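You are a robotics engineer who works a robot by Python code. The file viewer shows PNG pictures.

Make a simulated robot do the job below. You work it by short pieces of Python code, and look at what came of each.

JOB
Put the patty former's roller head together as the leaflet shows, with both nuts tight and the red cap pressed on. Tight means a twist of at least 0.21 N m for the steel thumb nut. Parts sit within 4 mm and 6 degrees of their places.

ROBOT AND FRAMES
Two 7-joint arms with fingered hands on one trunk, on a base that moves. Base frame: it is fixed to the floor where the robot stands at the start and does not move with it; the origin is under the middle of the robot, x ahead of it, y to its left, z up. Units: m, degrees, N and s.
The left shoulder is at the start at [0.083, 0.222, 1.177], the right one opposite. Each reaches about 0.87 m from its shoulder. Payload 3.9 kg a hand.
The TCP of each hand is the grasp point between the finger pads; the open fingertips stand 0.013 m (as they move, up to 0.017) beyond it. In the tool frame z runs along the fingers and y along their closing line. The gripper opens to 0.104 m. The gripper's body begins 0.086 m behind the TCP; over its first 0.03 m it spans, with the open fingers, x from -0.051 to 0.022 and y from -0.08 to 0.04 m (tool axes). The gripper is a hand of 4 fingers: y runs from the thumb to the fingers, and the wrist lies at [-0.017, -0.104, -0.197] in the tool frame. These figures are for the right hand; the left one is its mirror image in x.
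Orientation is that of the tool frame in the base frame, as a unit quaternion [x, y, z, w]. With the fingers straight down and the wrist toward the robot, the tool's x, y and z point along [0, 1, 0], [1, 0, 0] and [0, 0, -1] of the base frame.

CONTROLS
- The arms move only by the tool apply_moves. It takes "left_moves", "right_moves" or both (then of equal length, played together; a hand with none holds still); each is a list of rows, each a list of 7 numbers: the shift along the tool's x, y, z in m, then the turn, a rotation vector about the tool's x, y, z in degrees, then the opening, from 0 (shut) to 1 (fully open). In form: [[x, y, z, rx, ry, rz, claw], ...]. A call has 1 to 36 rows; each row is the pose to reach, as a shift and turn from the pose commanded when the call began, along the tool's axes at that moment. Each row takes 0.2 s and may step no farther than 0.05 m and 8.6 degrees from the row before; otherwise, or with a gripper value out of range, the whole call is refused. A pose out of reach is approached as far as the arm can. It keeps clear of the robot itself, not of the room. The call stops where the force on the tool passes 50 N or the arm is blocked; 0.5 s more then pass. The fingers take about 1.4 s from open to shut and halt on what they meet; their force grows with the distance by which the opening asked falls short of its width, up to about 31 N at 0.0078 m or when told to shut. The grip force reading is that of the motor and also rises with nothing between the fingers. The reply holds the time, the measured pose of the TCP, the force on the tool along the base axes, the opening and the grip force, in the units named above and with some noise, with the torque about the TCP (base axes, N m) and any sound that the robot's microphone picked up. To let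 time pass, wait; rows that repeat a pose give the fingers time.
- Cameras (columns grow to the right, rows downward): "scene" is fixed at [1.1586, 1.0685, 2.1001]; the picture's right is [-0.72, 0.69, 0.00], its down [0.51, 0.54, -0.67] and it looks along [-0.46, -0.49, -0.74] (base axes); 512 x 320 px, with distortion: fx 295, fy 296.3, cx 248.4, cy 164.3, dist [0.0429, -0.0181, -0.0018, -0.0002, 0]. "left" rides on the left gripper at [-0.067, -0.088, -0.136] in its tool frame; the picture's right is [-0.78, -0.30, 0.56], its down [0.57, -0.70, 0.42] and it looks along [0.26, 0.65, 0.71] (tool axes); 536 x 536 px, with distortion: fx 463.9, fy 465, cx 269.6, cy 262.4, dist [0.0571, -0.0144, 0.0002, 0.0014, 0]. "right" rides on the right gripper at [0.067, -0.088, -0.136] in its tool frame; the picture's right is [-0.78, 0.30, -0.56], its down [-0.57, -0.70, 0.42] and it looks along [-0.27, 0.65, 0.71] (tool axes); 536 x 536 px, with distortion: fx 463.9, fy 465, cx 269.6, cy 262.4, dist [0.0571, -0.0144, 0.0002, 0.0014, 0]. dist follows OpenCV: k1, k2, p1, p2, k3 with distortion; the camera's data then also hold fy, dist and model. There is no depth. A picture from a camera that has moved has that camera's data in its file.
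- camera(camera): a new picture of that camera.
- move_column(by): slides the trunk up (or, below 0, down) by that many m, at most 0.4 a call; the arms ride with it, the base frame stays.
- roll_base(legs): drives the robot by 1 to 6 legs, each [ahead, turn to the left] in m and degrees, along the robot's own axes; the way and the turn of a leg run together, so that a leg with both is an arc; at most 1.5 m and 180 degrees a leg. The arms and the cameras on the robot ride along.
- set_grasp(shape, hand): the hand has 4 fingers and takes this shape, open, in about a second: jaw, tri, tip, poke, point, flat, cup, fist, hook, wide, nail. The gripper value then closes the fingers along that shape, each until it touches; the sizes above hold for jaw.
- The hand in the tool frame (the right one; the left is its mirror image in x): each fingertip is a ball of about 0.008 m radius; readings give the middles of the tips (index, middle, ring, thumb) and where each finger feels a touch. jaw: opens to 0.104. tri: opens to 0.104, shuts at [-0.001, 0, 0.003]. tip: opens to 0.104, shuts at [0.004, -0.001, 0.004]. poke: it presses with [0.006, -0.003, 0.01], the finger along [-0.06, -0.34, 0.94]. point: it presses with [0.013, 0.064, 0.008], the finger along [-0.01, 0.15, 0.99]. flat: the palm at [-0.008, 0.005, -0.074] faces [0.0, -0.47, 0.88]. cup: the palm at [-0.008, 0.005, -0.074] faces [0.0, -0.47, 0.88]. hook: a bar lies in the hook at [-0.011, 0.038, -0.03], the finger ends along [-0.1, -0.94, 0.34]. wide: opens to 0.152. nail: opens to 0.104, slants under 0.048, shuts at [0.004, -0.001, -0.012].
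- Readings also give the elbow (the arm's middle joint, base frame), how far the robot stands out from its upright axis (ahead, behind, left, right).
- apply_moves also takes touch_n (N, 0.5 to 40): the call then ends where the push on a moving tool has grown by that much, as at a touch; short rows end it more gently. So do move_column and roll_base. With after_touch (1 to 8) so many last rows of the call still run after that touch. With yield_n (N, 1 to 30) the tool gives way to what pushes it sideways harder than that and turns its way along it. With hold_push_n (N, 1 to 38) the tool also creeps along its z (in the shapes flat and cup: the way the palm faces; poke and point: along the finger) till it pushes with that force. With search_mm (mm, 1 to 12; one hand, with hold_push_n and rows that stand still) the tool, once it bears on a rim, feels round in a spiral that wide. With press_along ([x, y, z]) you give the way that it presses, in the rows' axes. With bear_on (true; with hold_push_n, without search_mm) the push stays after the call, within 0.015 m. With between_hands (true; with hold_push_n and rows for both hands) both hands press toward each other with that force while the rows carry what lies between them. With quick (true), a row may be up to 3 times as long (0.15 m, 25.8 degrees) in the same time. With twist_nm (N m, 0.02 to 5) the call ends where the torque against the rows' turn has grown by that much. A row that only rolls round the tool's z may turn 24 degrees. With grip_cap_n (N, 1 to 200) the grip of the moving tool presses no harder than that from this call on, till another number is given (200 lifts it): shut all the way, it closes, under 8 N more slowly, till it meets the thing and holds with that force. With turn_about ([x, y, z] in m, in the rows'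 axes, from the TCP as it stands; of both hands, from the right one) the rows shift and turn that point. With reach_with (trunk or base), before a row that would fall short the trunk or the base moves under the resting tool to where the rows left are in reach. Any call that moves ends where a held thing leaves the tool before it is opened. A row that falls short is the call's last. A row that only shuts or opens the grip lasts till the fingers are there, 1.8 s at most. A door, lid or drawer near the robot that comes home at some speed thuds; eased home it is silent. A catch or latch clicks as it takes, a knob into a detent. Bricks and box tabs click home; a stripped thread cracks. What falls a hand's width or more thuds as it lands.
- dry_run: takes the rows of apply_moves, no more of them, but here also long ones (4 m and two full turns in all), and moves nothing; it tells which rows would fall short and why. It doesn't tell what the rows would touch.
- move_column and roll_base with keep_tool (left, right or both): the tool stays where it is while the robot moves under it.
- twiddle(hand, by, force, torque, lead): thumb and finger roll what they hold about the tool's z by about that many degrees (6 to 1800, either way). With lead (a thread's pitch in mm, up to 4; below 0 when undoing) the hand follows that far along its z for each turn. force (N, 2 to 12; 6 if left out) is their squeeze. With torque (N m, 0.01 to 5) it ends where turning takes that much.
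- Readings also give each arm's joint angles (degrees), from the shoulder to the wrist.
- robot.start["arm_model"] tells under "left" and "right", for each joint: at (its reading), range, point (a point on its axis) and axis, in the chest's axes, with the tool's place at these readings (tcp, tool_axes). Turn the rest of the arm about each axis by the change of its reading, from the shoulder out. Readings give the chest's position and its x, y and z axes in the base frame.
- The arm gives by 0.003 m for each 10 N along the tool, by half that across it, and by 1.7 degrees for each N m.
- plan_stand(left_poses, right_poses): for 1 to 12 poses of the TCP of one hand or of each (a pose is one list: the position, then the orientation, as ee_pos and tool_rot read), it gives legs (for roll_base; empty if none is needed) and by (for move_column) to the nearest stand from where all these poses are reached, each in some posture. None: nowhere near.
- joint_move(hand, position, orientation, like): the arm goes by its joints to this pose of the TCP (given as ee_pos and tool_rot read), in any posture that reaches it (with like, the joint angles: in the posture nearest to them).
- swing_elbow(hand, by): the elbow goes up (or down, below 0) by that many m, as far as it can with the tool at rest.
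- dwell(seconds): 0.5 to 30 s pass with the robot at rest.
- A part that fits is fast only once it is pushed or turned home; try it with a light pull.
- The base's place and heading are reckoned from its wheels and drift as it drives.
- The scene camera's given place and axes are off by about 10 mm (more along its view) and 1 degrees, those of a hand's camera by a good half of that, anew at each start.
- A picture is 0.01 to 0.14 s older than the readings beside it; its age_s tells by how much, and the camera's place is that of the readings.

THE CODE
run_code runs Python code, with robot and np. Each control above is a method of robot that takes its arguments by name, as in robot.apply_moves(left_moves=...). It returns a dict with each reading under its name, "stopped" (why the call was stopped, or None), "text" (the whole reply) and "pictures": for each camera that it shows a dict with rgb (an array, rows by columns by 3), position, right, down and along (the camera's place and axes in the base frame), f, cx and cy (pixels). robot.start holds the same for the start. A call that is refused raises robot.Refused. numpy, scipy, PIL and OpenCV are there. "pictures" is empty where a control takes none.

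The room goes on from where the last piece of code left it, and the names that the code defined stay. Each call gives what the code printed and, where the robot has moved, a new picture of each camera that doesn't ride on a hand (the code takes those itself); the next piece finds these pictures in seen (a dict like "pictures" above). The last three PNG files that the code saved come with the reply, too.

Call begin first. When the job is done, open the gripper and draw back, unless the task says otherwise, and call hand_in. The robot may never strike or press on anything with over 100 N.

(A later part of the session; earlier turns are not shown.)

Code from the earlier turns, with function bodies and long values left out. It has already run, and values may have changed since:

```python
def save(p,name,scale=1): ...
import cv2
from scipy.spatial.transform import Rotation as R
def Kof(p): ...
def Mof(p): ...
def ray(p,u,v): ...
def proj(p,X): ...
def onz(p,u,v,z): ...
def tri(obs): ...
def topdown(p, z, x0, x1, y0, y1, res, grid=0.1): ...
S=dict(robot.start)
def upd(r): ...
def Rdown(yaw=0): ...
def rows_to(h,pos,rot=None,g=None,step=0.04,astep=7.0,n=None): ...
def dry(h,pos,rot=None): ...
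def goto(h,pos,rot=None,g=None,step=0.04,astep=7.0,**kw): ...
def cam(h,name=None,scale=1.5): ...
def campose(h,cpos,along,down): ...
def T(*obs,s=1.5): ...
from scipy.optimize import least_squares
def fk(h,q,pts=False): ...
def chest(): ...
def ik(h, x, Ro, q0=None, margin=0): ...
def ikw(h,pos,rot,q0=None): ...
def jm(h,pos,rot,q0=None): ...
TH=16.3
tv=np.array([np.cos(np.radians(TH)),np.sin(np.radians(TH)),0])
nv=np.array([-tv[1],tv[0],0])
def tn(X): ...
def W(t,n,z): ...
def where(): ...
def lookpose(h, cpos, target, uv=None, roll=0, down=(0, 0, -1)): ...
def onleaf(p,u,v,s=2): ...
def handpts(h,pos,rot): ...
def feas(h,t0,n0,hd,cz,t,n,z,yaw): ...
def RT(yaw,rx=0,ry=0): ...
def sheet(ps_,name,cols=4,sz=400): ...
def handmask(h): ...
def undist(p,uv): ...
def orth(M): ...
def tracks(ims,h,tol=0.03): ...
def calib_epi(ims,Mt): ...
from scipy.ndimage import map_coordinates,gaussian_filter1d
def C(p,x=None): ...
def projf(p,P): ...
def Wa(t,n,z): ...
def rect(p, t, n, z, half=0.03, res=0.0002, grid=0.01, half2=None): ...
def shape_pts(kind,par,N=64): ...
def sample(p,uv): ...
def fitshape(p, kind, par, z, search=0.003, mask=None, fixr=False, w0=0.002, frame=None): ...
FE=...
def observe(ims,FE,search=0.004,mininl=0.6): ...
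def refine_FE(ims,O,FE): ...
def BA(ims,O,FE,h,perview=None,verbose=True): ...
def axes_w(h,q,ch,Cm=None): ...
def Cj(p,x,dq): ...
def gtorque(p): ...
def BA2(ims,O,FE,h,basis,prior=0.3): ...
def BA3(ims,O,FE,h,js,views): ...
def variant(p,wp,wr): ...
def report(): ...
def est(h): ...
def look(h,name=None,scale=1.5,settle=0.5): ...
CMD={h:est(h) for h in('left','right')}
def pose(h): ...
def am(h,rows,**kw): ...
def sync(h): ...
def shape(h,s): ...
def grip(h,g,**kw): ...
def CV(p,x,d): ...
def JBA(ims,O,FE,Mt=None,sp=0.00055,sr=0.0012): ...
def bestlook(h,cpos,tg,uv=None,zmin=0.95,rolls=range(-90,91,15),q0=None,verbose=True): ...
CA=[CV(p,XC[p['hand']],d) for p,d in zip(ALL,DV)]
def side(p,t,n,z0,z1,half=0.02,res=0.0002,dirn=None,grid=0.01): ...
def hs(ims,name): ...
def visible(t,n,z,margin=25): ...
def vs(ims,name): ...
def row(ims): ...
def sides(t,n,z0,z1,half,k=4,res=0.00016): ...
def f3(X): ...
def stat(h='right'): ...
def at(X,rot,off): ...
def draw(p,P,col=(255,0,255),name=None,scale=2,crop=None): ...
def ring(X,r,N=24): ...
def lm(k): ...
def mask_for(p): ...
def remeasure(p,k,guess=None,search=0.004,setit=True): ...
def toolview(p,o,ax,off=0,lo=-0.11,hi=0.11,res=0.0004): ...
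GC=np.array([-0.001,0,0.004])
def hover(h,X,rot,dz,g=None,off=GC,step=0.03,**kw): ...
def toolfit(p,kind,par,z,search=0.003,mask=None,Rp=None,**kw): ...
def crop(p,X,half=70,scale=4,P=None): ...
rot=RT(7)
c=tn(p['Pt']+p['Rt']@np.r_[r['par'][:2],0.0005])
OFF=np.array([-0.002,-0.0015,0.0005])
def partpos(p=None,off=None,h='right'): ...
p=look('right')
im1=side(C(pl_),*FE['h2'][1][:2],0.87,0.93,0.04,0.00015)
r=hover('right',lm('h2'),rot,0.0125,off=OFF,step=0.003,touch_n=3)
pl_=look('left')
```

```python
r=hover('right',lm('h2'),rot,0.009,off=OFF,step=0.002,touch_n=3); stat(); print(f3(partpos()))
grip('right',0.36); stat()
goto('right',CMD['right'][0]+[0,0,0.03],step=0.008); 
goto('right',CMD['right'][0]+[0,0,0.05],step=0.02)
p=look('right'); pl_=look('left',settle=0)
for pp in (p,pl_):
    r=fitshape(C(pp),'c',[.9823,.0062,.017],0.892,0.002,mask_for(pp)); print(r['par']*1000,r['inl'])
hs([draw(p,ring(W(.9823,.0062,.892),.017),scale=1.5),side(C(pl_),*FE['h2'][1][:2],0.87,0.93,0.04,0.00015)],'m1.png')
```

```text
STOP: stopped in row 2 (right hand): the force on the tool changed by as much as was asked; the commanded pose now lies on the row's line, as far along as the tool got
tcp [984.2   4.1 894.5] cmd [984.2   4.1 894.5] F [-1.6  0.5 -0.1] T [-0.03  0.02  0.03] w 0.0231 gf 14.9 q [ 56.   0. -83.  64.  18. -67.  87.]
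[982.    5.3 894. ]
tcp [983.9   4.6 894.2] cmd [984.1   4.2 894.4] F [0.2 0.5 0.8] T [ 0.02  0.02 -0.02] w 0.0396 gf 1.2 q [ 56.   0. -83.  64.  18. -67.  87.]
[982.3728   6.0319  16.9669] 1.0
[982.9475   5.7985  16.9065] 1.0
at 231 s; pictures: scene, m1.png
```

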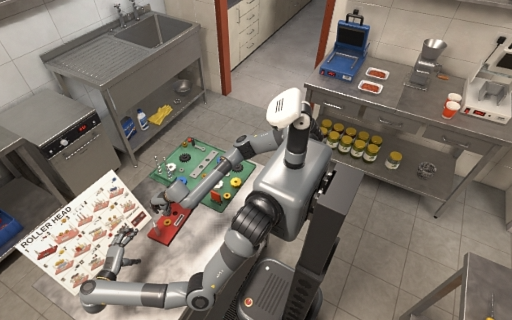

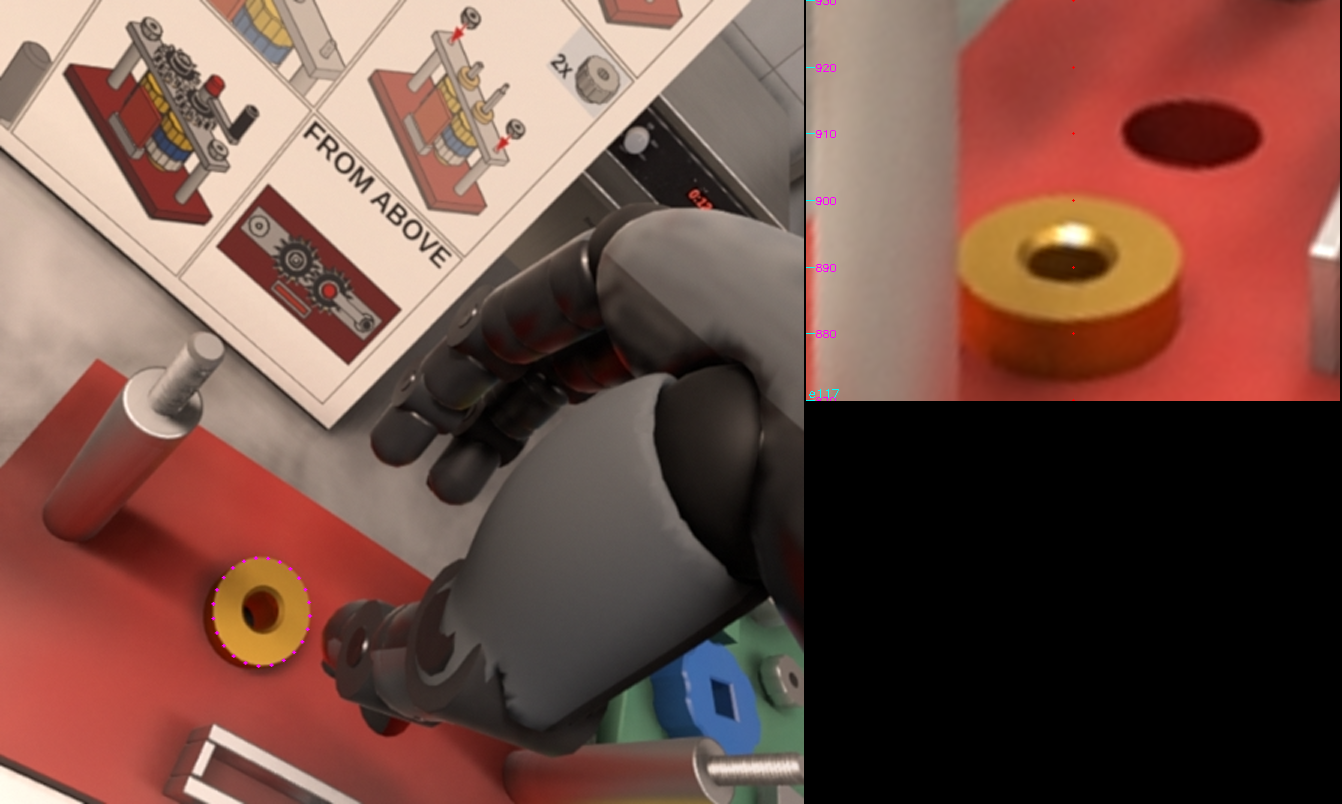

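```python
ZT=1.08
def up(h='right',z=None,step=0.025):
    P=CMD[h][0].copy(); P[2]=ZT if z is None else z; return goto(h,P,step=step)
def over(h,X,rot,z=None,g=None,off=GC):
    P=at(X,rot,off); P[2]=ZT if z is None else z; return goto(h,P,rot,g=g,step=0.035)
def overlay(p,name='r.png',scale=1.5): return draw(p,np.vstack([ring(lm(k),FE[k][1][2]) for k in FE]),name=name,scale=scale)
def touchinfo(h='right'): return [l for l in S['text'].split('\n') if l.startswith(h+'_touch') or l.startswith(h+'_fingertips')]
del FE['bushB']
up(); rot=RT(35); over('right',lm('bushA'),rot,g=0.46)
hover('right',lm('bushA'),rot,0.05,step=0.02)
p=look('right'); r=remeasure(p,'bushA'); overlay(p)
if r and r['inl']>0.6:
    hover('right',lm('bushA'),rot,-0.004,step=0.008,touch_n=3); stat()
    grip('right',0.0,grip_cap_n=15); upd(robot.dwell(seconds=0.5)); stat(); print(touchinfo())
    goto('right',CMD['right'][0]+[0,0,0.04],step=0.01)
    p=look('right','r2.png'); r=toolfit(p,'c',[-0.001,-0.002,0.0077],0.0005,w0=0.001); print(r['par']*1000,r['inl'])
```

```text
bushA [664.1 -20.5  17. ] [] inl 0.828125 shift [-0.4  0.3]
tcp [664.5 -19.2 885.8] cmd [664.8 -19.7 886.6] F [ 0.5  0.1 -0.8] T [-0.02  0.01 -0.01] w 0.047 gf 0.0 q [ 30.  51. -60. 100.  37. -40.  27.]
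tcp [664.6 -19.8 886.4] cmd [664.8 -19.6 886.6] F [0.8 0.1 0.4] T [ 0.01 -0.01  0.04] w 0.025 gf 10.4 q [ 30.  51. -60. 100.  36. -40.  28.]
['right_fingertips: [[0.0095, 0.0198, 0.0039], [-0.0106, 0.019, 0.0048], [-0.03, -0.0063, -0.0627], [-0.0004, -0.0222, 0.0034]]', 'right_touch: [[0.0068, 0.0149, 0.0034], [-0.0069, 0.0148, 0.0038], -, [0.0002, -0.0153, 0.0026]]']
[-1.2537  0.1739  7.7301] 0.984375
at 247 s; pictures: scene, r.png, r2.png
```

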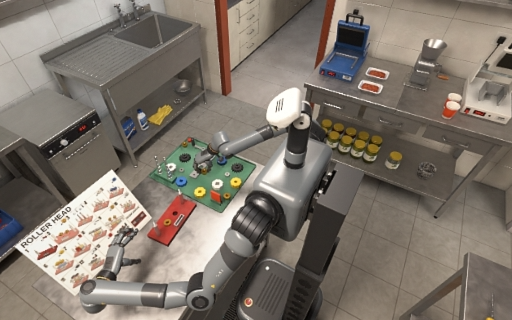

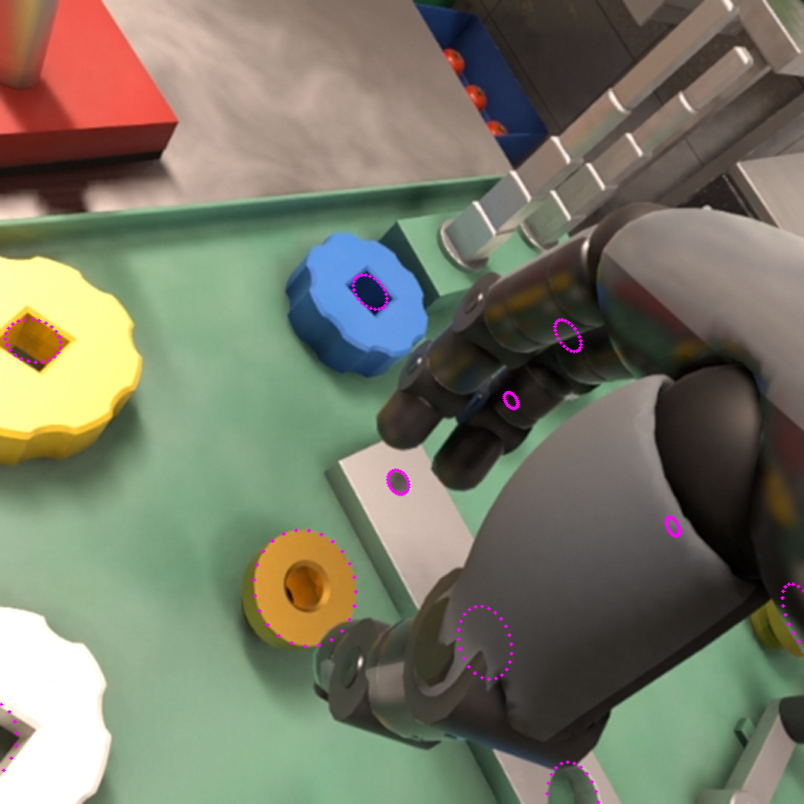

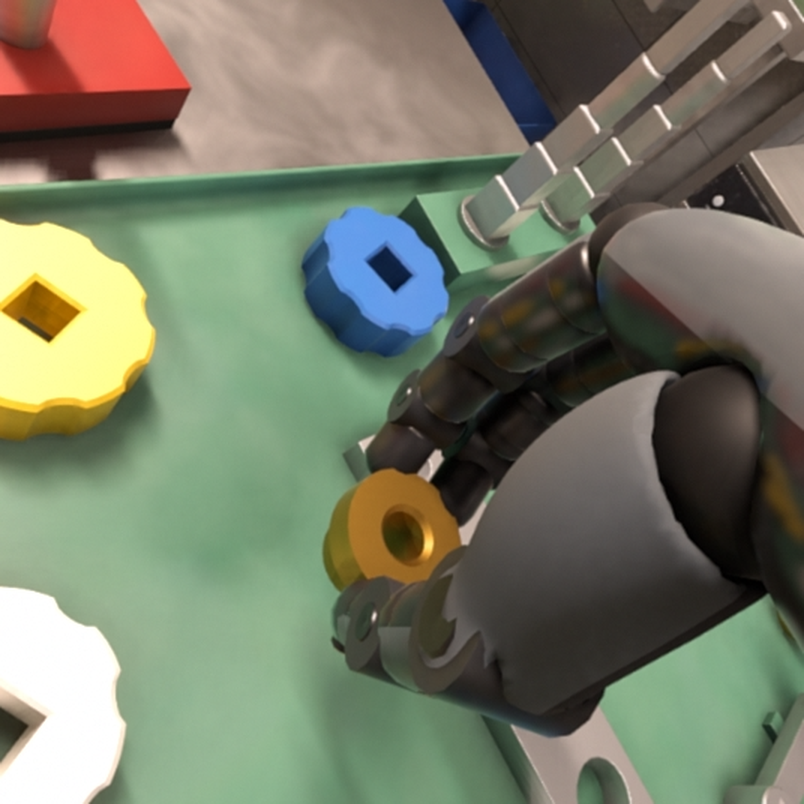

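```python
def stereo(p,pl_,kind,par,z,w0=0.001,masks=(None,None),it=2,Rp=None):
    # par,z in the tool frame of p ; returns centre in tool frame
    par=list(par); Rp_=np.eye(3) if Rp is None else Rp
    for k in range(it):
        F=lambda A: p['Pt']+(np.stack([A[...,0],A[...,1],0*A[...,0]+z],-1)@Rp_.T)@p['Rt'].T
        rs=[fitshape(C(q),kind,par,0,0.003,m,frame=F,w0=w0) for q,m in zip((p,pl_),masks)]
        if None in rs: print('no fit',[r is None for r in rs]); return None
        X,e=tri([(C(q),*r['uv']) for q,r in zip((p,pl_),rs)]); T_=Rp_.T@p['Rt'].T@(X-p['Pt']); par[:2]=T_[:2]; z=T_[2]
    print('stereo',(T_*1000).round(1),e,[(r['par'][2:].round(4),r['inl']) for r in rs]); return Rp_@T_
up(); rot=RT(12); over('right',lm('h1'),rot)
hover('right',lm('h1'),rot,0.10,step=0.02); hover('right',lm('h1'),rot,0.05,step=0.01,touch_n=3)
p=look('right'); pl_=look('left',settle=0); stat()
OFF=stereo(p,pl_,'c',[-0.0012,0,0.0077],-0.0005)
remeasure(p,'h1',setit=False);remeasure(pl_,'h1',setit=False)
c=tn(partpos(p))
hs([draw(p,ring(W(*c),.017),scale=1.5),side(C(pl_),c[0],c[1],0.87,0.99,0.04,0.00015)],'m1.png')
```

```text
tcp [923.9  -2.2 936.2] cmd [923.8  -1.  936. ] F [-0.7 -0.3 -0.8] T [-0.    0.03 -0.02] w 0.0239 gf 15.0 q [ 53.  15. -77.  84.  17. -70.  78.]
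stereo [-0.8 -0.3 -0.7] [0.0001, 0.0001] [(array([0.0076]), np.float64(0.953125)), (array([0.0076]), np.float64(1.0))]
h1 [922.4  -1.   12.3] [] inl 0.671875 shift [-0.3 -0.1]
h1 [922.1  -1.5  12.2] [] inl 1.0 shift [-0.6 -0.7]
at 258 s; pictures: scene, m1.png
```

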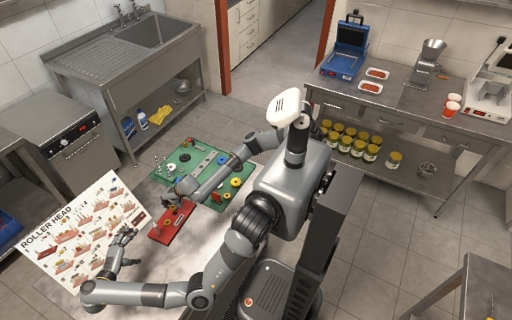

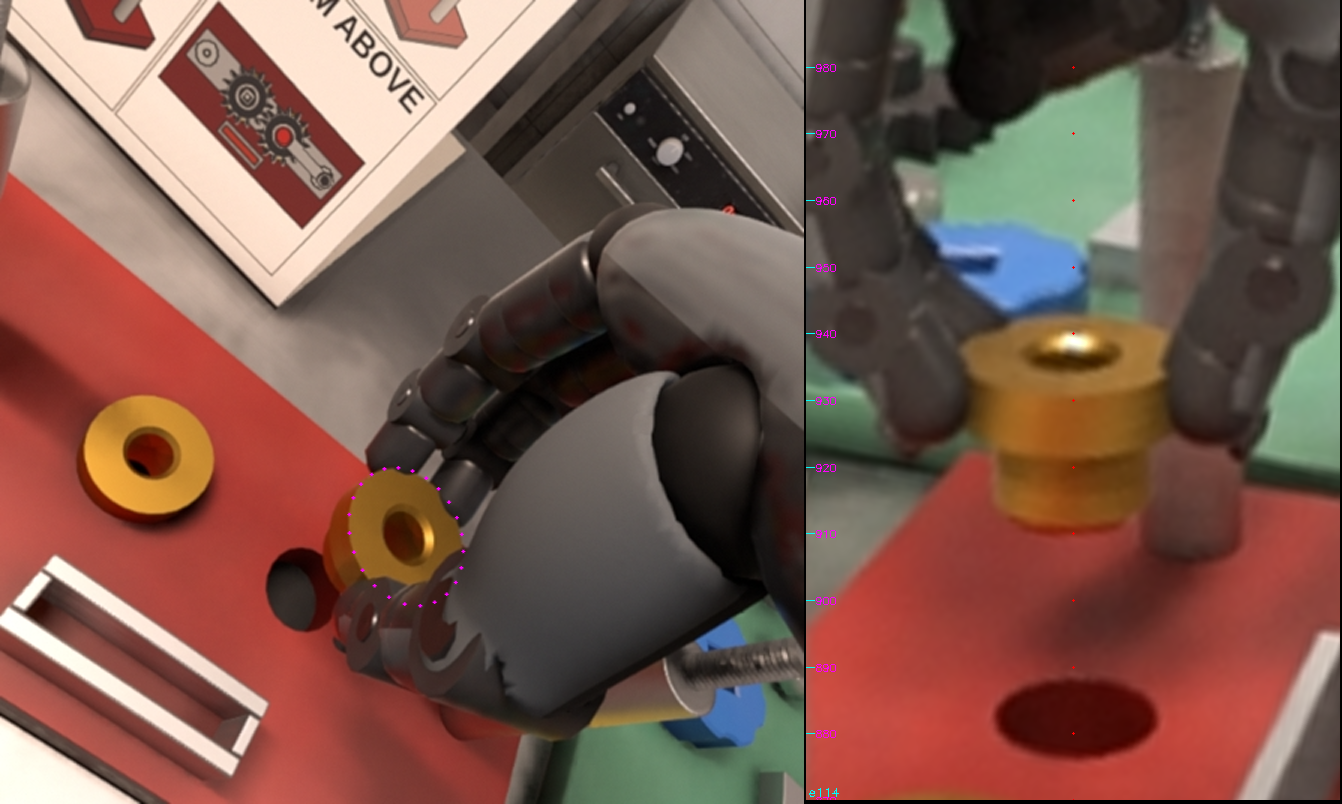

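```python
hover('right',lm('h1'),rot,0.026,off=OFF,step=0.008,touch_n=3); print(f3(partpos()))
r=hover('right',lm('h1'),rot,0.0135,off=OFF,step=0.003,touch_n=3); stat(); c=partpos(); print(f3(c))
if c[2]<0.898:
    grip('right',0.36); goto('right',CMD['right'][0]+[0,0,0.03],step=0.008); up(z=0.99)
p=look('right'); pl_=look('left',settle=0)
for pp in (p,pl_):
    r=fitshape(C(pp),'c',[.9227,-.0008,.017],0.892,0.002,mask_for(pp)); print(r['par']*1000,r['inl'])
hs([draw(p,ring(W(.9227,-.0008,.892),.017),scale=1.5),side(C(pl_),*FE['h1'][1][:2],0.87,0.93,0.04,0.00015)],'m1.png')
```

```text
[923.   -1.4 906.8]
tcp [923.6  -0.7 894.6] cmd [923.6  -0.9 894.7] F [ 0.5  0.8 -1.3] T [-0.01 -0.04 -0.02] w 0.0244 gf 14.8 q [ 50.  13. -79.  78.  15. -65.  79.]
[922.7  -0.6 895.3]
[923.1298   0.6122  16.9546] 1.0
[924.7013   0.3784  16.9104] 0.984375
at 267 s; pictures: scene, m1.png
```

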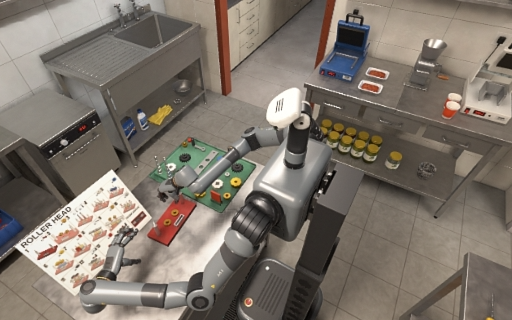

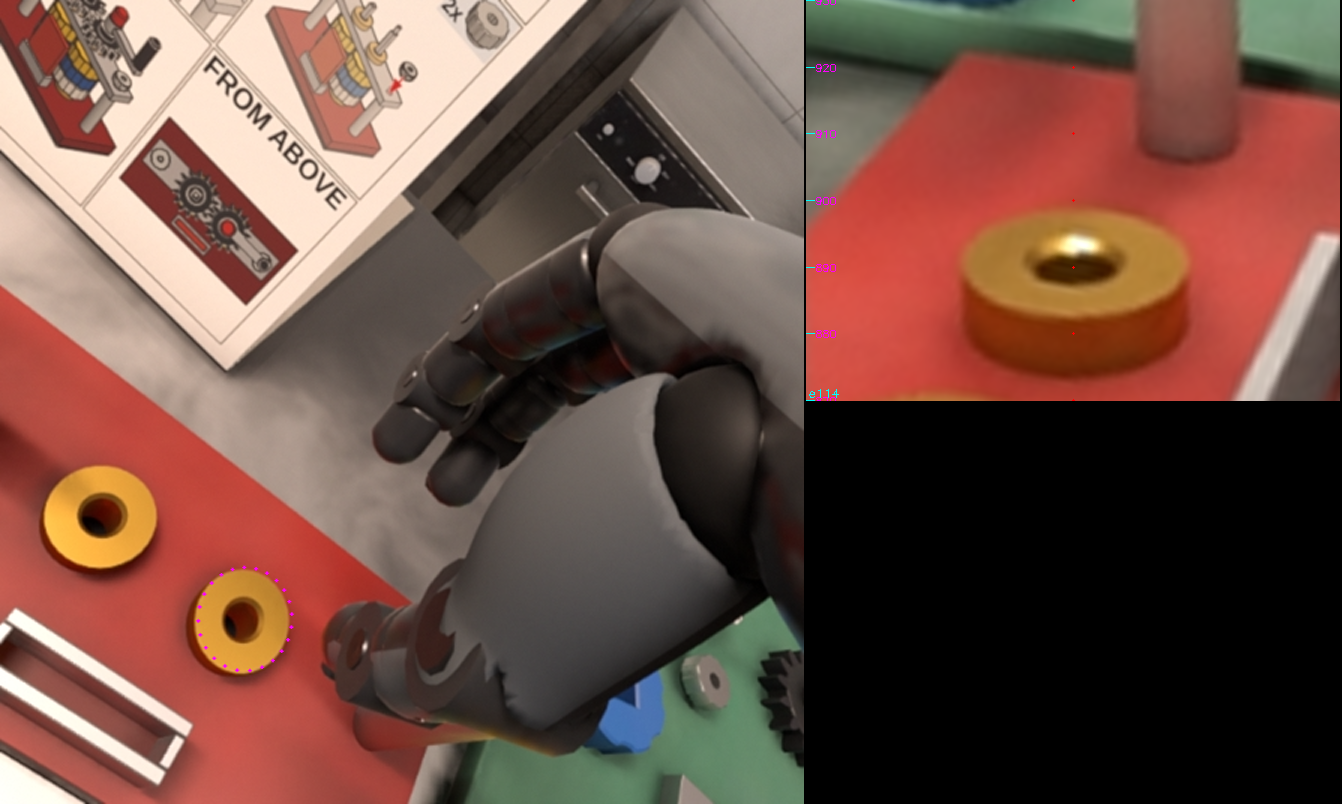

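```python
def seg(a,b,n,tr=0.1):
    a=np.array(a,float);b=np.array(b,float);s=np.linspace(tr,1-tr,n)[:,None]; return a+s*(b-a),np.tile((b-a)/np.linalg.norm(b-a),(n,1))
def prism_edges(c,half,z0,z1,n=8,hy=None):
    hy=half if hy is None else hy; out=[]
    for sx in(-1,1):
        for sy in(-1,1):
            if (sx*c[0]>half) or (sy*c[1]>hy): out.append(seg([sx*half,sy*hy,z0],[sx*half,sy*hy,z1],n,0.15))
    return out
def cyl_edges(c,r,z0,z1,n=8,cen=(0,0)):
    d=np.array([c[0]-cen[0],c[1]-cen[1]]);L=np.linalg.norm(d);a0=np.arctan2(d[1],d[0]);da=np.arccos(min(1,r/L))
    return [seg([cen[0]+r*np.cos(a),cen[1]+r*np.sin(a),z0],[cen[0]+r*np.cos(a),cen[1]+r*np.sin(a),z1],n,0.15) for a in(a0-da,a0+da)]
def arc(c,r,z,part='all',n=24,cen=(0,0),span=75):
    a0=np.arctan2(c[1]-cen[1],c[0]-cen[0])
    a=np.linspace(0,2*np.pi,n,endpoint=False) if part=='all' else a0+np.radians(np.linspace(-span,span,n//2))+(np.pi if part=='far' else 0)
    return (np.c_[cen[0]+r*np.cos(a),cen[1]+r*np.sin(a),0*a+z],np.c_[-np.sin(a),np.cos(a),0*a])
SD=dict(a=0.0088,b=0.0076,c=0.0064,j=0.006,d=0.0043)
def shaft_model(long=True,lo=-1,hi=1):
    # origin: top of collar, z up
    def m(c):
        E=prism_edges(c,SD['a'],0.0,0.021)+prism_edges(c,SD['b'],0.021,0.043)+prism_edges(c,SD['c'],0.043,0.066)+cyl_edges(c,SD['j'],0.066,0.093)+prism_edges(c,SD['d'],0.093,0.136 if long else 0.12,12)
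        E+=[arc(c,0.0135,-0.0012,'near',span=100)]
        if long: E+=cyl_edges(c,0.003,0.136,0.149,4)
        P=np.vstack([e[0] for e in E]);T_=np.vstack([e[1] for e in E]);k=(P[:,2]>=lo)&(P[:,2]<=hi); return P[k],T_[k]
    return m
def Rz(a): return R.from_euler('z',TH+a,degrees=True)
def fitmodel(cams,model,X0,R0,free=(0,1,5),ws=(5,3,2,1.5),masks=None,sig=None,verbose=True,minG=3):
    # free: indices into [t,n,z,rt,rn,rz]
    X=np.array(X0,float);Rm=R0; B=np.array([tv,nv,[0,0,1.]]).T; free=list(free)
    for w in ws:
        D=[]
        for j,p in enumerate(cams):
            P,T_=model(Rm.inv().apply(p['position']-X)); Pw=X+Rm.apply(P); uv=projf(p,Pw); tg=projf(p,Pw+Rm.apply(T_)*1e-4)-uv; tg/=np.linalg.norm(tg,axis=1)[:,None]+1e-12; nr=np.c_[-tg[:,1],tg[:,0]]
            ok=(uv>w+1).all(1)&(uv<534-w).all(1)
            m=None if masks is None else masks[j]
            if m is not None: ok&=m[np.clip(uv[:,1],0,535).astype(int),np.clip(uv[:,0],0,535).astype(int)]>0
            if ok.sum()==0: continue
            P,uv,nr,tg=P[ok],uv[ok],nr[ok],tg[ok]; s=np.arange(-w-1,w+1.01,0.125)
            pr=sum(sample(p,uv[:,None]+s[None,:,None]*nr[:,None]+k*tg[:,None]) for k in(-1,0,1))/3
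            gr=np.linalg.norm(gaussian_filter1d(pr,5,axis=1,order=1,mode='nearest'),axis=-1)*8
            pk=np.zeros_like(gr);pk[:,1:-1]=np.where((gr[:,1:-1]>=gr[:,2:])&(gr[:,1:-1]>=gr[:,:-2]),gr[:,1:-1],0)
            k=np.argmax(np.sqrt(pk)*np.exp(-.5*(s/w)**2),1); good=pk[np.arange(len(k)),k]>minG
            D.append((p,P[good],(uv+s[k][:,None]*nr)[good],nr[good]))
        def ap(x):
            d=np.zeros(6);d[free]=x; return X+B@d[:3]*1e-3,R.from_rotvec(B@d[3:],degrees=True)*Rm
        def f(x):
            a,b=ap(x); return np.r_[np.concatenate([((projf(p,a+b.apply(P))-E)*nr).sum(1) for p,P,E,nr in D if len(P)]),x*0.05]
        so=least_squares(f,np.zeros(len(free)),loss='cauchy',f_scale=max(0.35,w/5)); X,Rm=ap(so.x)
    res=so.fun[:-len(free)]; rv=(Rz(0).inv()*Rm); zax=rv.apply([0,0,1]); xa=rv.apply([1,0,0])
    if verbose: print('fit',f3(X),'tilt(t,n)',np.degrees(zax[:2]).round(1),'yaw',round(np.degrees(np.arctan2(xa[1],xa[0])),1),'n',len(res),'inl',round((abs(res)<0.6).mean(),2))
    return X,Rm
def yawof(Rm): xa=(Rz(0).inv()*Rm).apply([1,0,0]); return np.degrees(np.arctan2(xa[1],xa[0]))
def showfit(cams,model,X,Rm,name='m1.png',size=520,pad=14):
    ims=[]
    for p in cams:
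        P,_=model(Rm.inv().apply(p['position']-X)); uv=projf(p,X+Rm.apply(P)); v=uv[(uv>0).all(1)&(uv<536).all(1)]
        if len(v)==0: continue
        c=(v.min(0)+v.max(0))/2; hf=(v.max(0)-v.min(0)).max()/2+pad; s=size/(2*hf)
        A=np.array([[s,0,size/2-s*c[0]],[0,s,size/2-s*c[1]]]); im=cv2.warpAffine(np.ascontiguousarray(p['rgb']),A,(size,size),flags=cv2.INTER_CUBIC)
        for u in uv@A[:,:2].T+A[:,2]: cv2.circle(im,(int(u[0]*16),int(u[1]*16)),16,(255,0,255),-1,cv2.LINE_AA,4)
        ims.append(im)
    if name: vs([row(ims[i:i+3]) for i in range(0,len(ims),3)],name)
    return ims
ids=(0,4,5,6,16,19)
cams=[CA[i] for i in ids]; masks=[handmask(p['hand']) for p in cams]
SL=fitmodel(cams,shaft_model(True),W(.7672,-.173,.887),Rz(3),free=(0,1,3,4,5),masks=masks); showfit(cams,shaft_model(True),*SL,name='m1.png')
SS=fitmodel(cams,shaft_model(False),W(.769,-.238,.887),Rz(0),free=(0,1,3,4,5),masks=masks); showfit(cams,shaft_model(False),*SS,name='m2.png');
```

```text
fit [ 766.7 -172.5  887. ] tilt(t,n) [ 0.  -0.1] yaw 1.5 n 781 inl 0.74
fit [ 768.9 -237.3  887. ] tilt(t,n) [ 0.1 -0. ] yaw 1.1 n 696 inl 0.76
at 267 s; pictures: m1.png, m2.png
```

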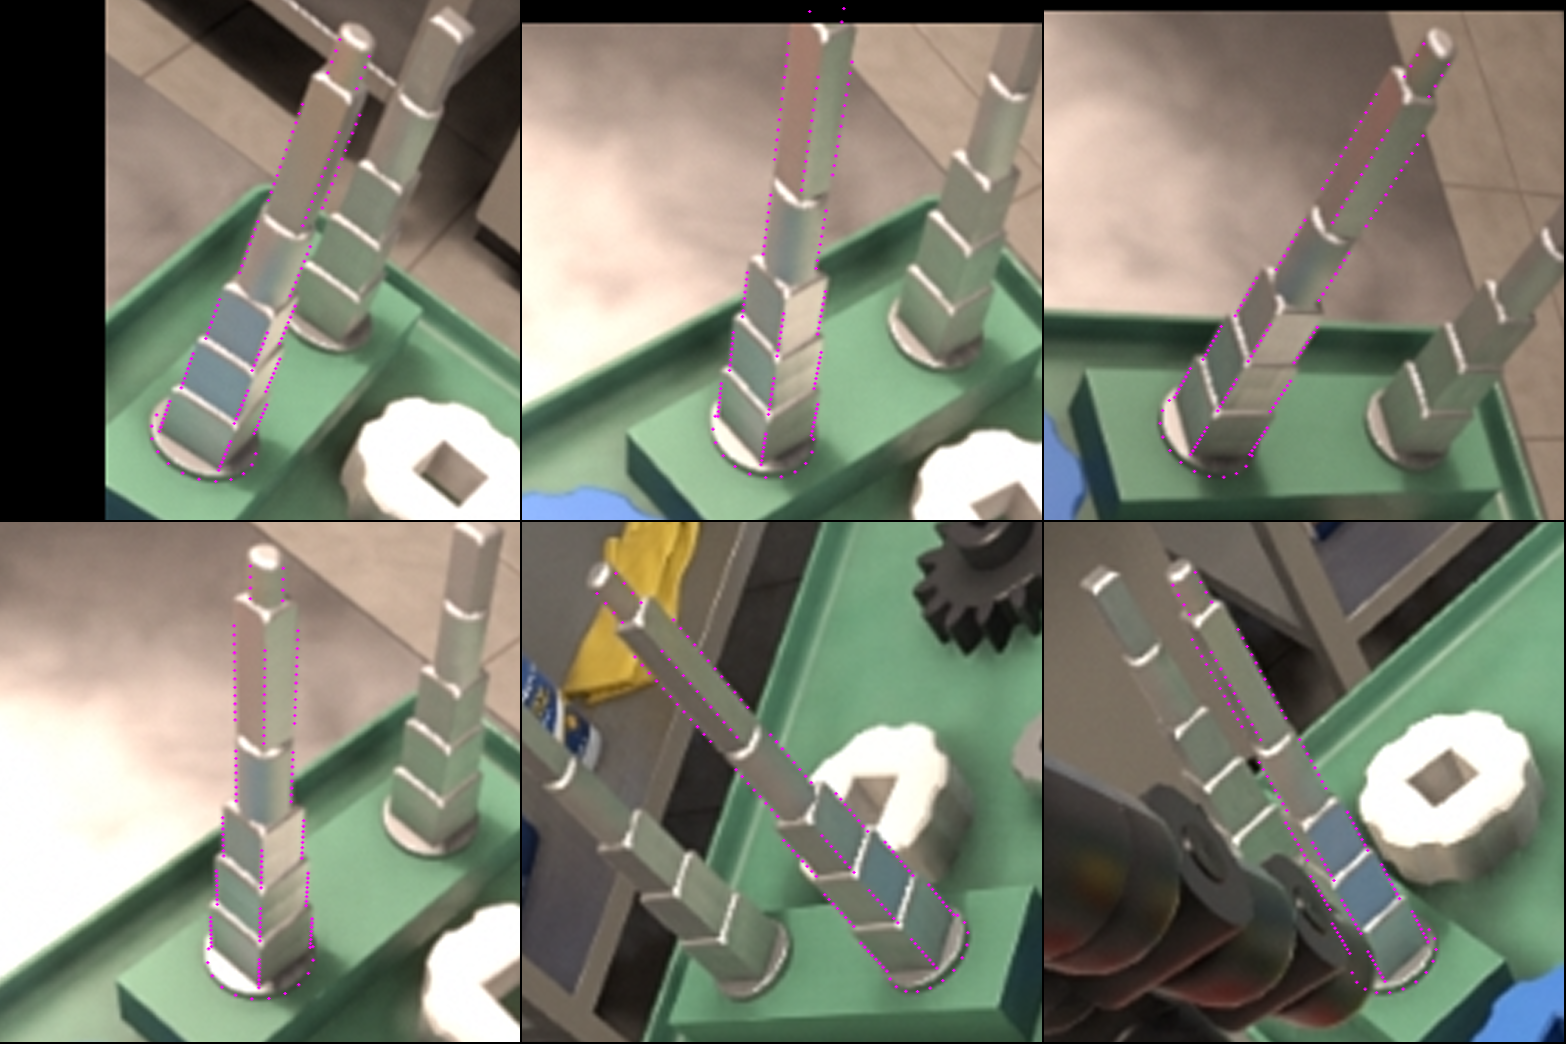

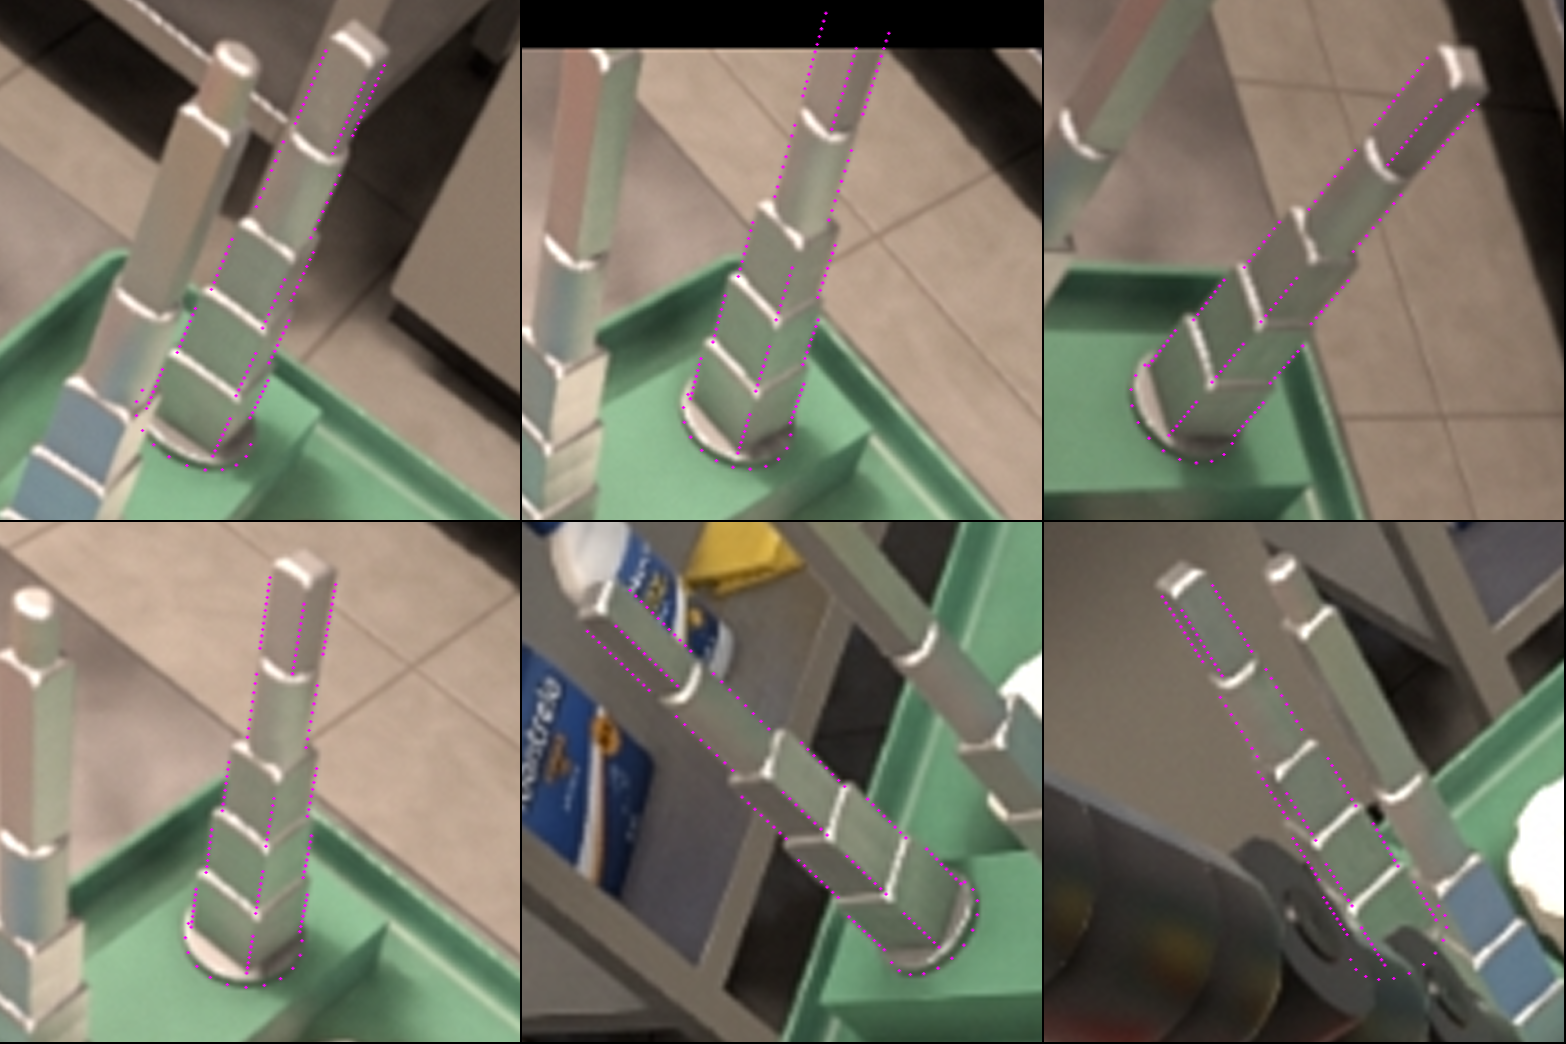

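```python
def column(by):
    r=upd(robot.move_column(by=by,keep_tool='both')); upd(robot.dwell(seconds=0.5)); sync('left');sync('right')
    if r['stopped']: print('STOP',r['stopped'])
    print('chest',S['chest position'],'elbows',f3(S['left_elbow']),f3(S['right_elbow']))
up(z=1.09); rot=RT(1.5); over('right',SL[0],rot,z=1.09,g=0.33)
column(-0.07)
hover('right',W(*tn(SL[0])[:2],1.055),rot,0,step=0.015)
p=look('right'); stat()
m=fitmodel([C(p)],shaft_model(True),*SL,free=(0,1,5),masks=[mask_for(p)])
hs([draw(p,SL[0]+SL[1].apply(shaft_model(True)(SL[1].inv().apply(C(p)['position']-SL[0]))[0]),scale=1.5)],'m1.png')
```

```text
chest [0.6031, 0.7503, 1.2647] elbows [1203.7  410.8 1055.6] [ 511.   181.4 1207.7]
tcp [ 766.8 -172.4 1059.2] cmd [ 767.4 -172.4 1059.1] F [ 0.3 -0.2 -0.7] T [0.01 0.01 0.01] w 0.0359 gf 0.0 q [ 67.  29. -56.  78.  39. -76.  57.]
fit [ 765.3 -172.5  887. ] tilt(t,n) [ 0.  -0.1] yaw 1.5 n 144 inl 0.69
at 276 s; pictures: scene, m1.png
```

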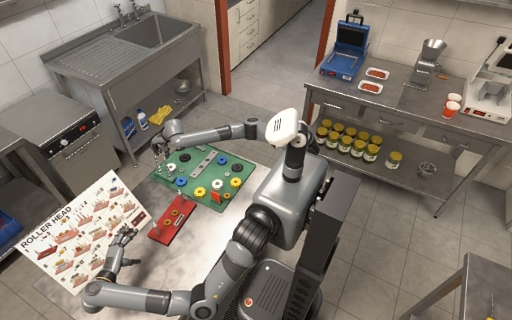

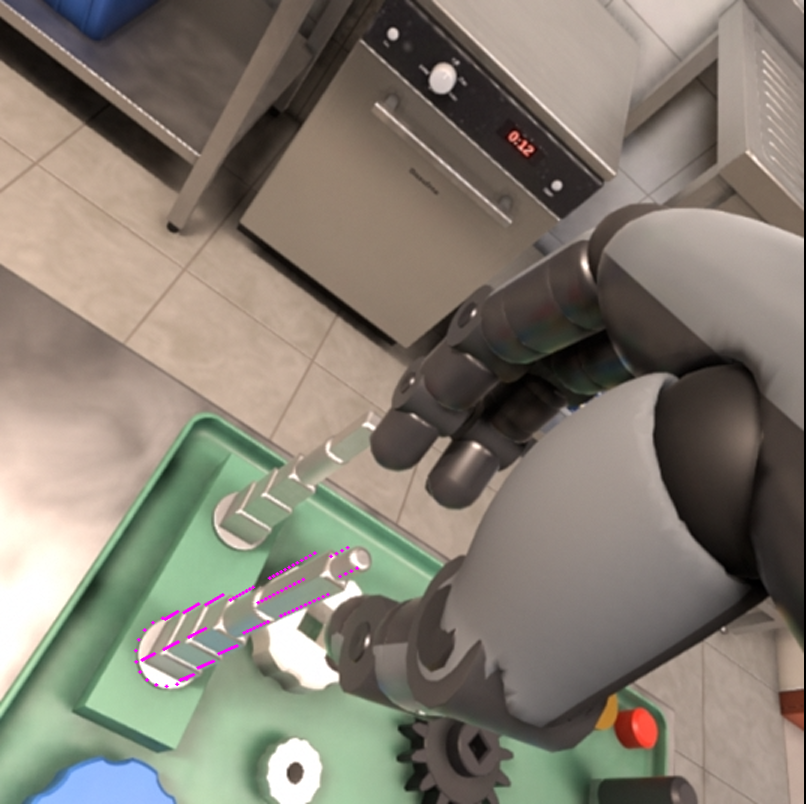

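```python
GS=np.array([-0.001,0.0005,0.004])
r=hover('right',W(*tn(SL[0])[:2],0.969),rot,0,off=GS,step=0.01,touch_n=3); stat()
p0=look('right')
if not r['stopped']:
    grip('right',0.0,grip_cap_n=12); upd(robot.dwell(seconds=1)); stat(); print(touchinfo())
p=look('right'); hs([draw(q,[q['Pt']],scale=1.5) for q in (p0,p)],'m1.png')
```

```text
tcp [ 767.2 -171.7  972. ] cmd [ 767.5 -171.9  972.7] F [0.2 0.7 0.6] T [ 0.02 -0.02  0.01] w 0.0359 gf 0.1 q [ 60.  26. -60.  73.  33. -68.  60.]
tcp [ 767.3 -171.9  971.9] cmd [ 767.5 -171.9  972.4] F [-0.6 -0.3 -0.2] T [-0.02 -0.02  0.01] w 0.0043 gf 8.6 q [ 60.  26. -60.  73.  33. -67.  60.]
['right_fingertips: [[0.0076, 0.0084, 0.004], [-0.011, 0.0088, 0.0034], [-0.0306, -0.0063, -0.0629], [-0.0007, -0.0113, 0.0027]]', 'right_touch: [[0.003, 0.0056, 0.0041], [-0.0053, 0.005, 0.0023], -, [-0.001, -0.0053, 0.0031]]']
at 287 s; pictures: scene, m1.png
```

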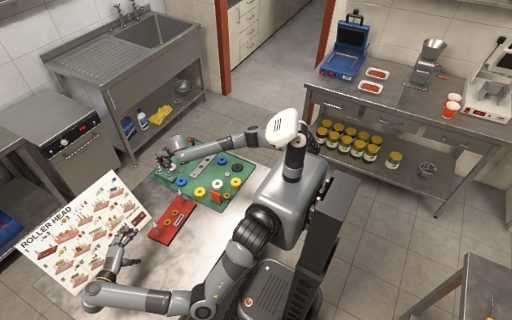

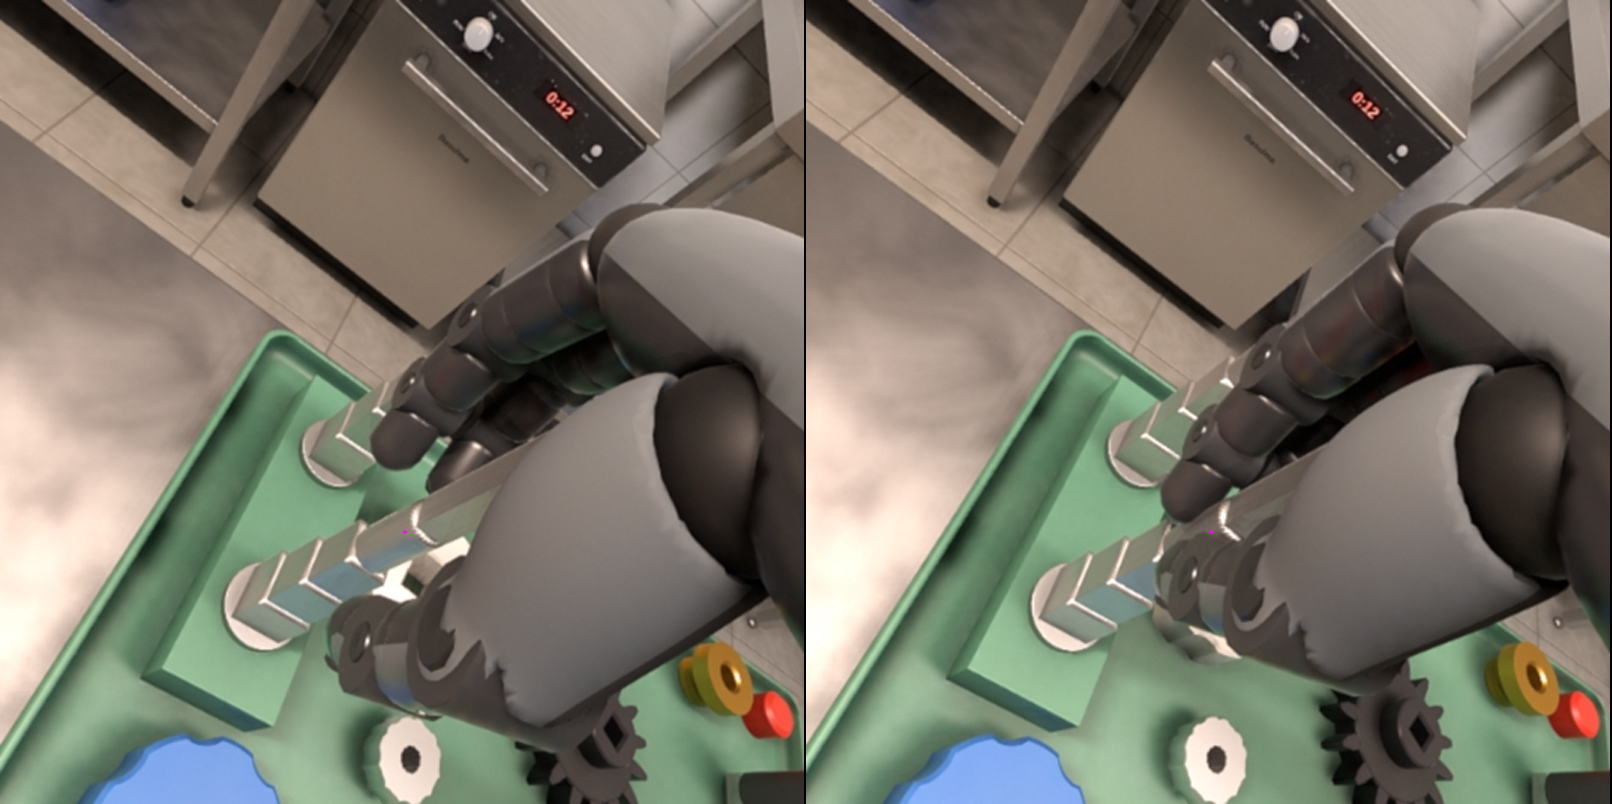

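```python
goto('right',CMD['right'][0]+[0,0,0.03],step=0.005); stat()
up(z=1.125,step=0.02); rot=RT(6.7)
over('right',lm('h1'),rot,z=1.125,off=GS)
hover('right',lm('h1'),rot,0.155,off=GS,step=0.02)
p=look('right'); pl_=look('left',settle=0); stat()
X0=p['Pt']+p['Rt']@np.array([-0.001,0.0005,0.085])
cams=[C(p),C(pl_)]
m=fitmodel(cams,shaft_model(True,hi=0.07),X0,Rz(6.7),free=(0,1,3,4,5),masks=[mask_for(p),None],ws=(7,5,3,2,1.5))
c=tn(m[0]); hs(showfit(cams,shaft_model(True,hi=0.07),*m,name=None,pad=30)+[side(C(pl_),c[0],c[1],0.87,1.06,0.03,0.0002)],'m1.png')
```

```text
tcp [ 768.6 -172.4 1002.5] cmd [ 767.8 -172.  1002.4] F [ 0.5 -0.5 -0.7] T [0.02 0.02 0.01] w 0.0042 gf 11.8 q [ 63.  28. -59.  75.  36. -70.  59.]
tcp [ 923.2   -1.  1039.9] cmd [ 923.7   -0.2 1040.9] F [-0.1  0.  -3.2] T [ 0.03 -0.01 -0.01] w 0.0028 gf 12.4 q [ 66.  19. -66.  99.  31. -92.  78.]
fit [920.1   0.9 954.5] tilt(t,n) [ 0.9 -2.5] yaw 9.4 n 158 inl 0.76
at 296 s; pictures: scene, m1.png
```

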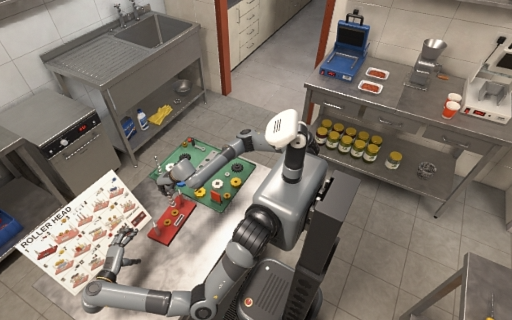

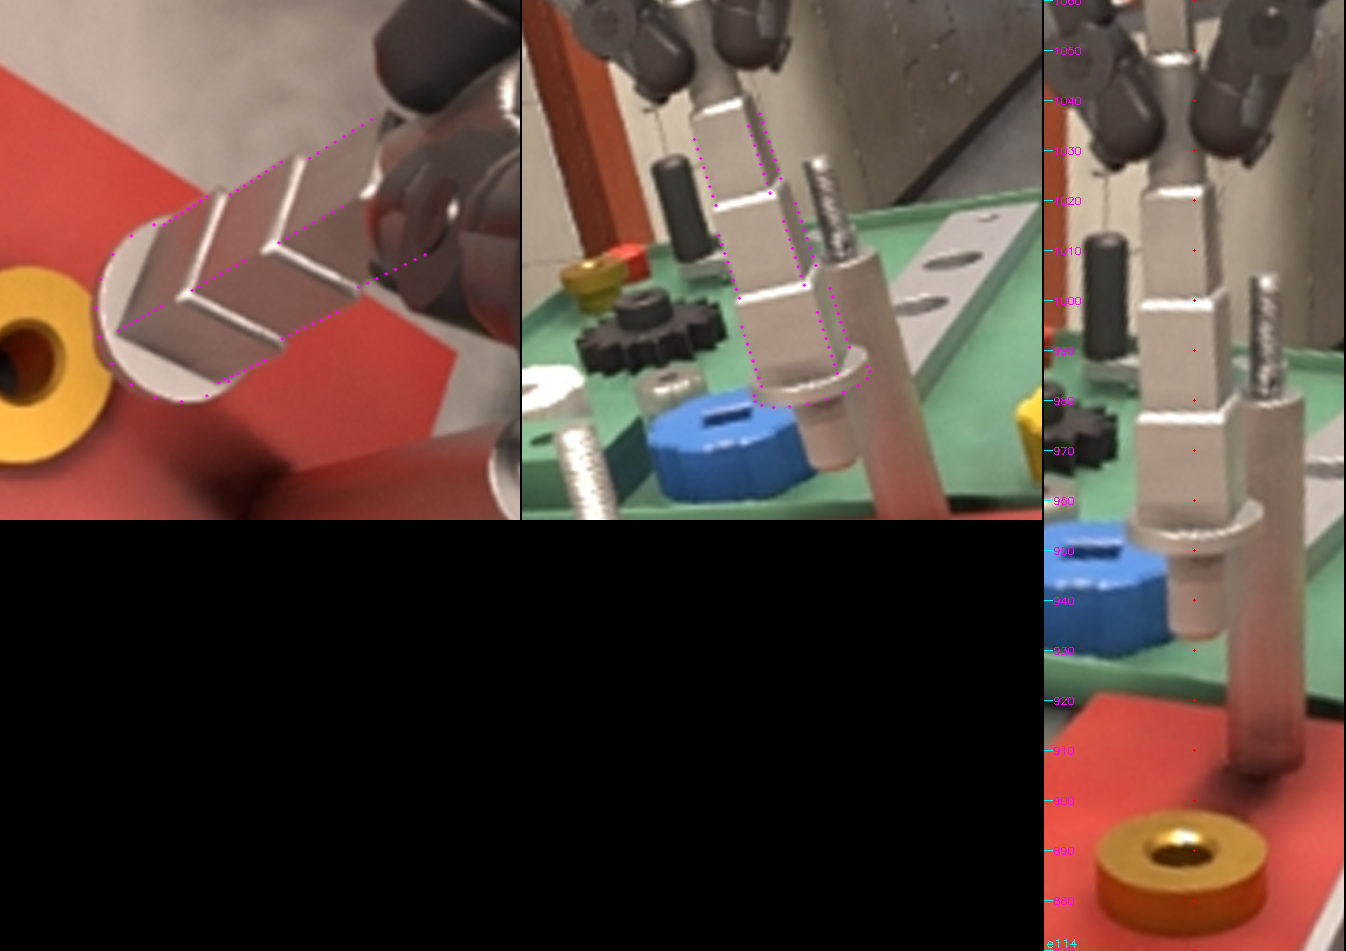

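```python
def shaft_model(long=True,lo=-1,hi=1):
    def m(c):
        E=prism_edges(c,SD['a'],0.0,0.022)+prism_edges(c,SD['b'],0.022,0.044)+prism_edges(c,SD['c'],0.044,0.066)+cyl_edges(c,SD['j'],0.066,0.093)+prism_edges(c,SD['d'],0.093,0.136 if long else 0.12,12)
        E+=[arc(c,0.0132,-0.003,'near',span=80)]+cyl_edges(c,0.006,-0.020,-0.008,5)
        if long: E+=cyl_edges(c,0.003,0.136,0.149,4)
        P=np.vstack([e[0] for e in E]);T_=np.vstack([e[1] for e in E]);k=(P[:,2]>=lo)&(P[:,2]<=hi); return P[k],T_[k]
    return m
def inhand(p,X,Rm): 
    Rt=R.from_matrix(p['Rt']); return Rt.inv().apply(X-p['Pt']),Rt.inv()*Rm
def toolfor(INH,X,Rm):
    rot=Rm*INH[1].inv(); return np.array(X)-rot.apply(INH[0]),rot
def put(INH,X,Rm,h='right',**kw):
    pos,rot=toolfor(INH,X,Rm); kw.setdefault('step',0.01); return goto(h,pos,rot,**kw)
def held(INH,p=None,h='right'):
    pe,re=(p['Pt'],R.from_matrix(p['Rt'])) if p is not None else est(h); return pe+re.apply(INH[0]),re*INH[1]
m=fitmodel(cams,shaft_model(True,hi=0.07),m[0]+[0,0,0.0015],m[1],free=(0,1,2,3,4,5),masks=[mask_for(p),None],ws=(2,1.5,1.5))
INH=inhand(p,*m)
H1=W(.9227,-.0006,.892); H2=W(.9823,.0062,.892)
put(INH,H1+[0,0,0.028],Rz(6.7))
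p=look('right'); pl_=look('left',settle=0); cams=[C(p),C(pl_)]; stat()
m=fitmodel(cams,shaft_model(True,hi=0.07),*held(INH,p),free=(0,1,2,3,4,5),masks=[mask_for(p),None],ws=(3,2,1.5)); INH=inhand(p,*m)
for pp in (p,pl_):
    r=fitshape(C(pp),'c',[.9823,.0062,.017],0.892,0.002,mask_for(pp)); print(r and (r['par']*1000,r['inl']))
hs(showfit(cams,shaft_model(True,hi=0.07),*m,name=None,pad=30)+[side(C(pl_),*tn(H1)[:2],0.87,1.03,0.03,0.0002)],'m1.png')
```

```text
fit [920.2   0.7 956.4] tilt(t,n) [ 1.  -2.4] yaw 9.8 n 176 inl 0.8
tcp [ 924.     1.8 1002.4] cmd [ 924.3    1.3 1003. ] F [-1.   0.4 -3.1] T [-0.   -0.04 -0.02] w 0.0026 gf 12.3 q [ 63.  18. -70.  98.  25. -89.  84.]
fit [922.8   0.  919.6] tilt(t,n) [-0.3 -0.2] yaw 6.5 n 179 inl 0.78
(array([981.9579,   7.0336,  16.988 ]), np.float64(1.0))
(array([982.6405,   6.4339,  16.9155]), np.float64(0.984375))
at 300 s; pictures: scene, m1.png
```

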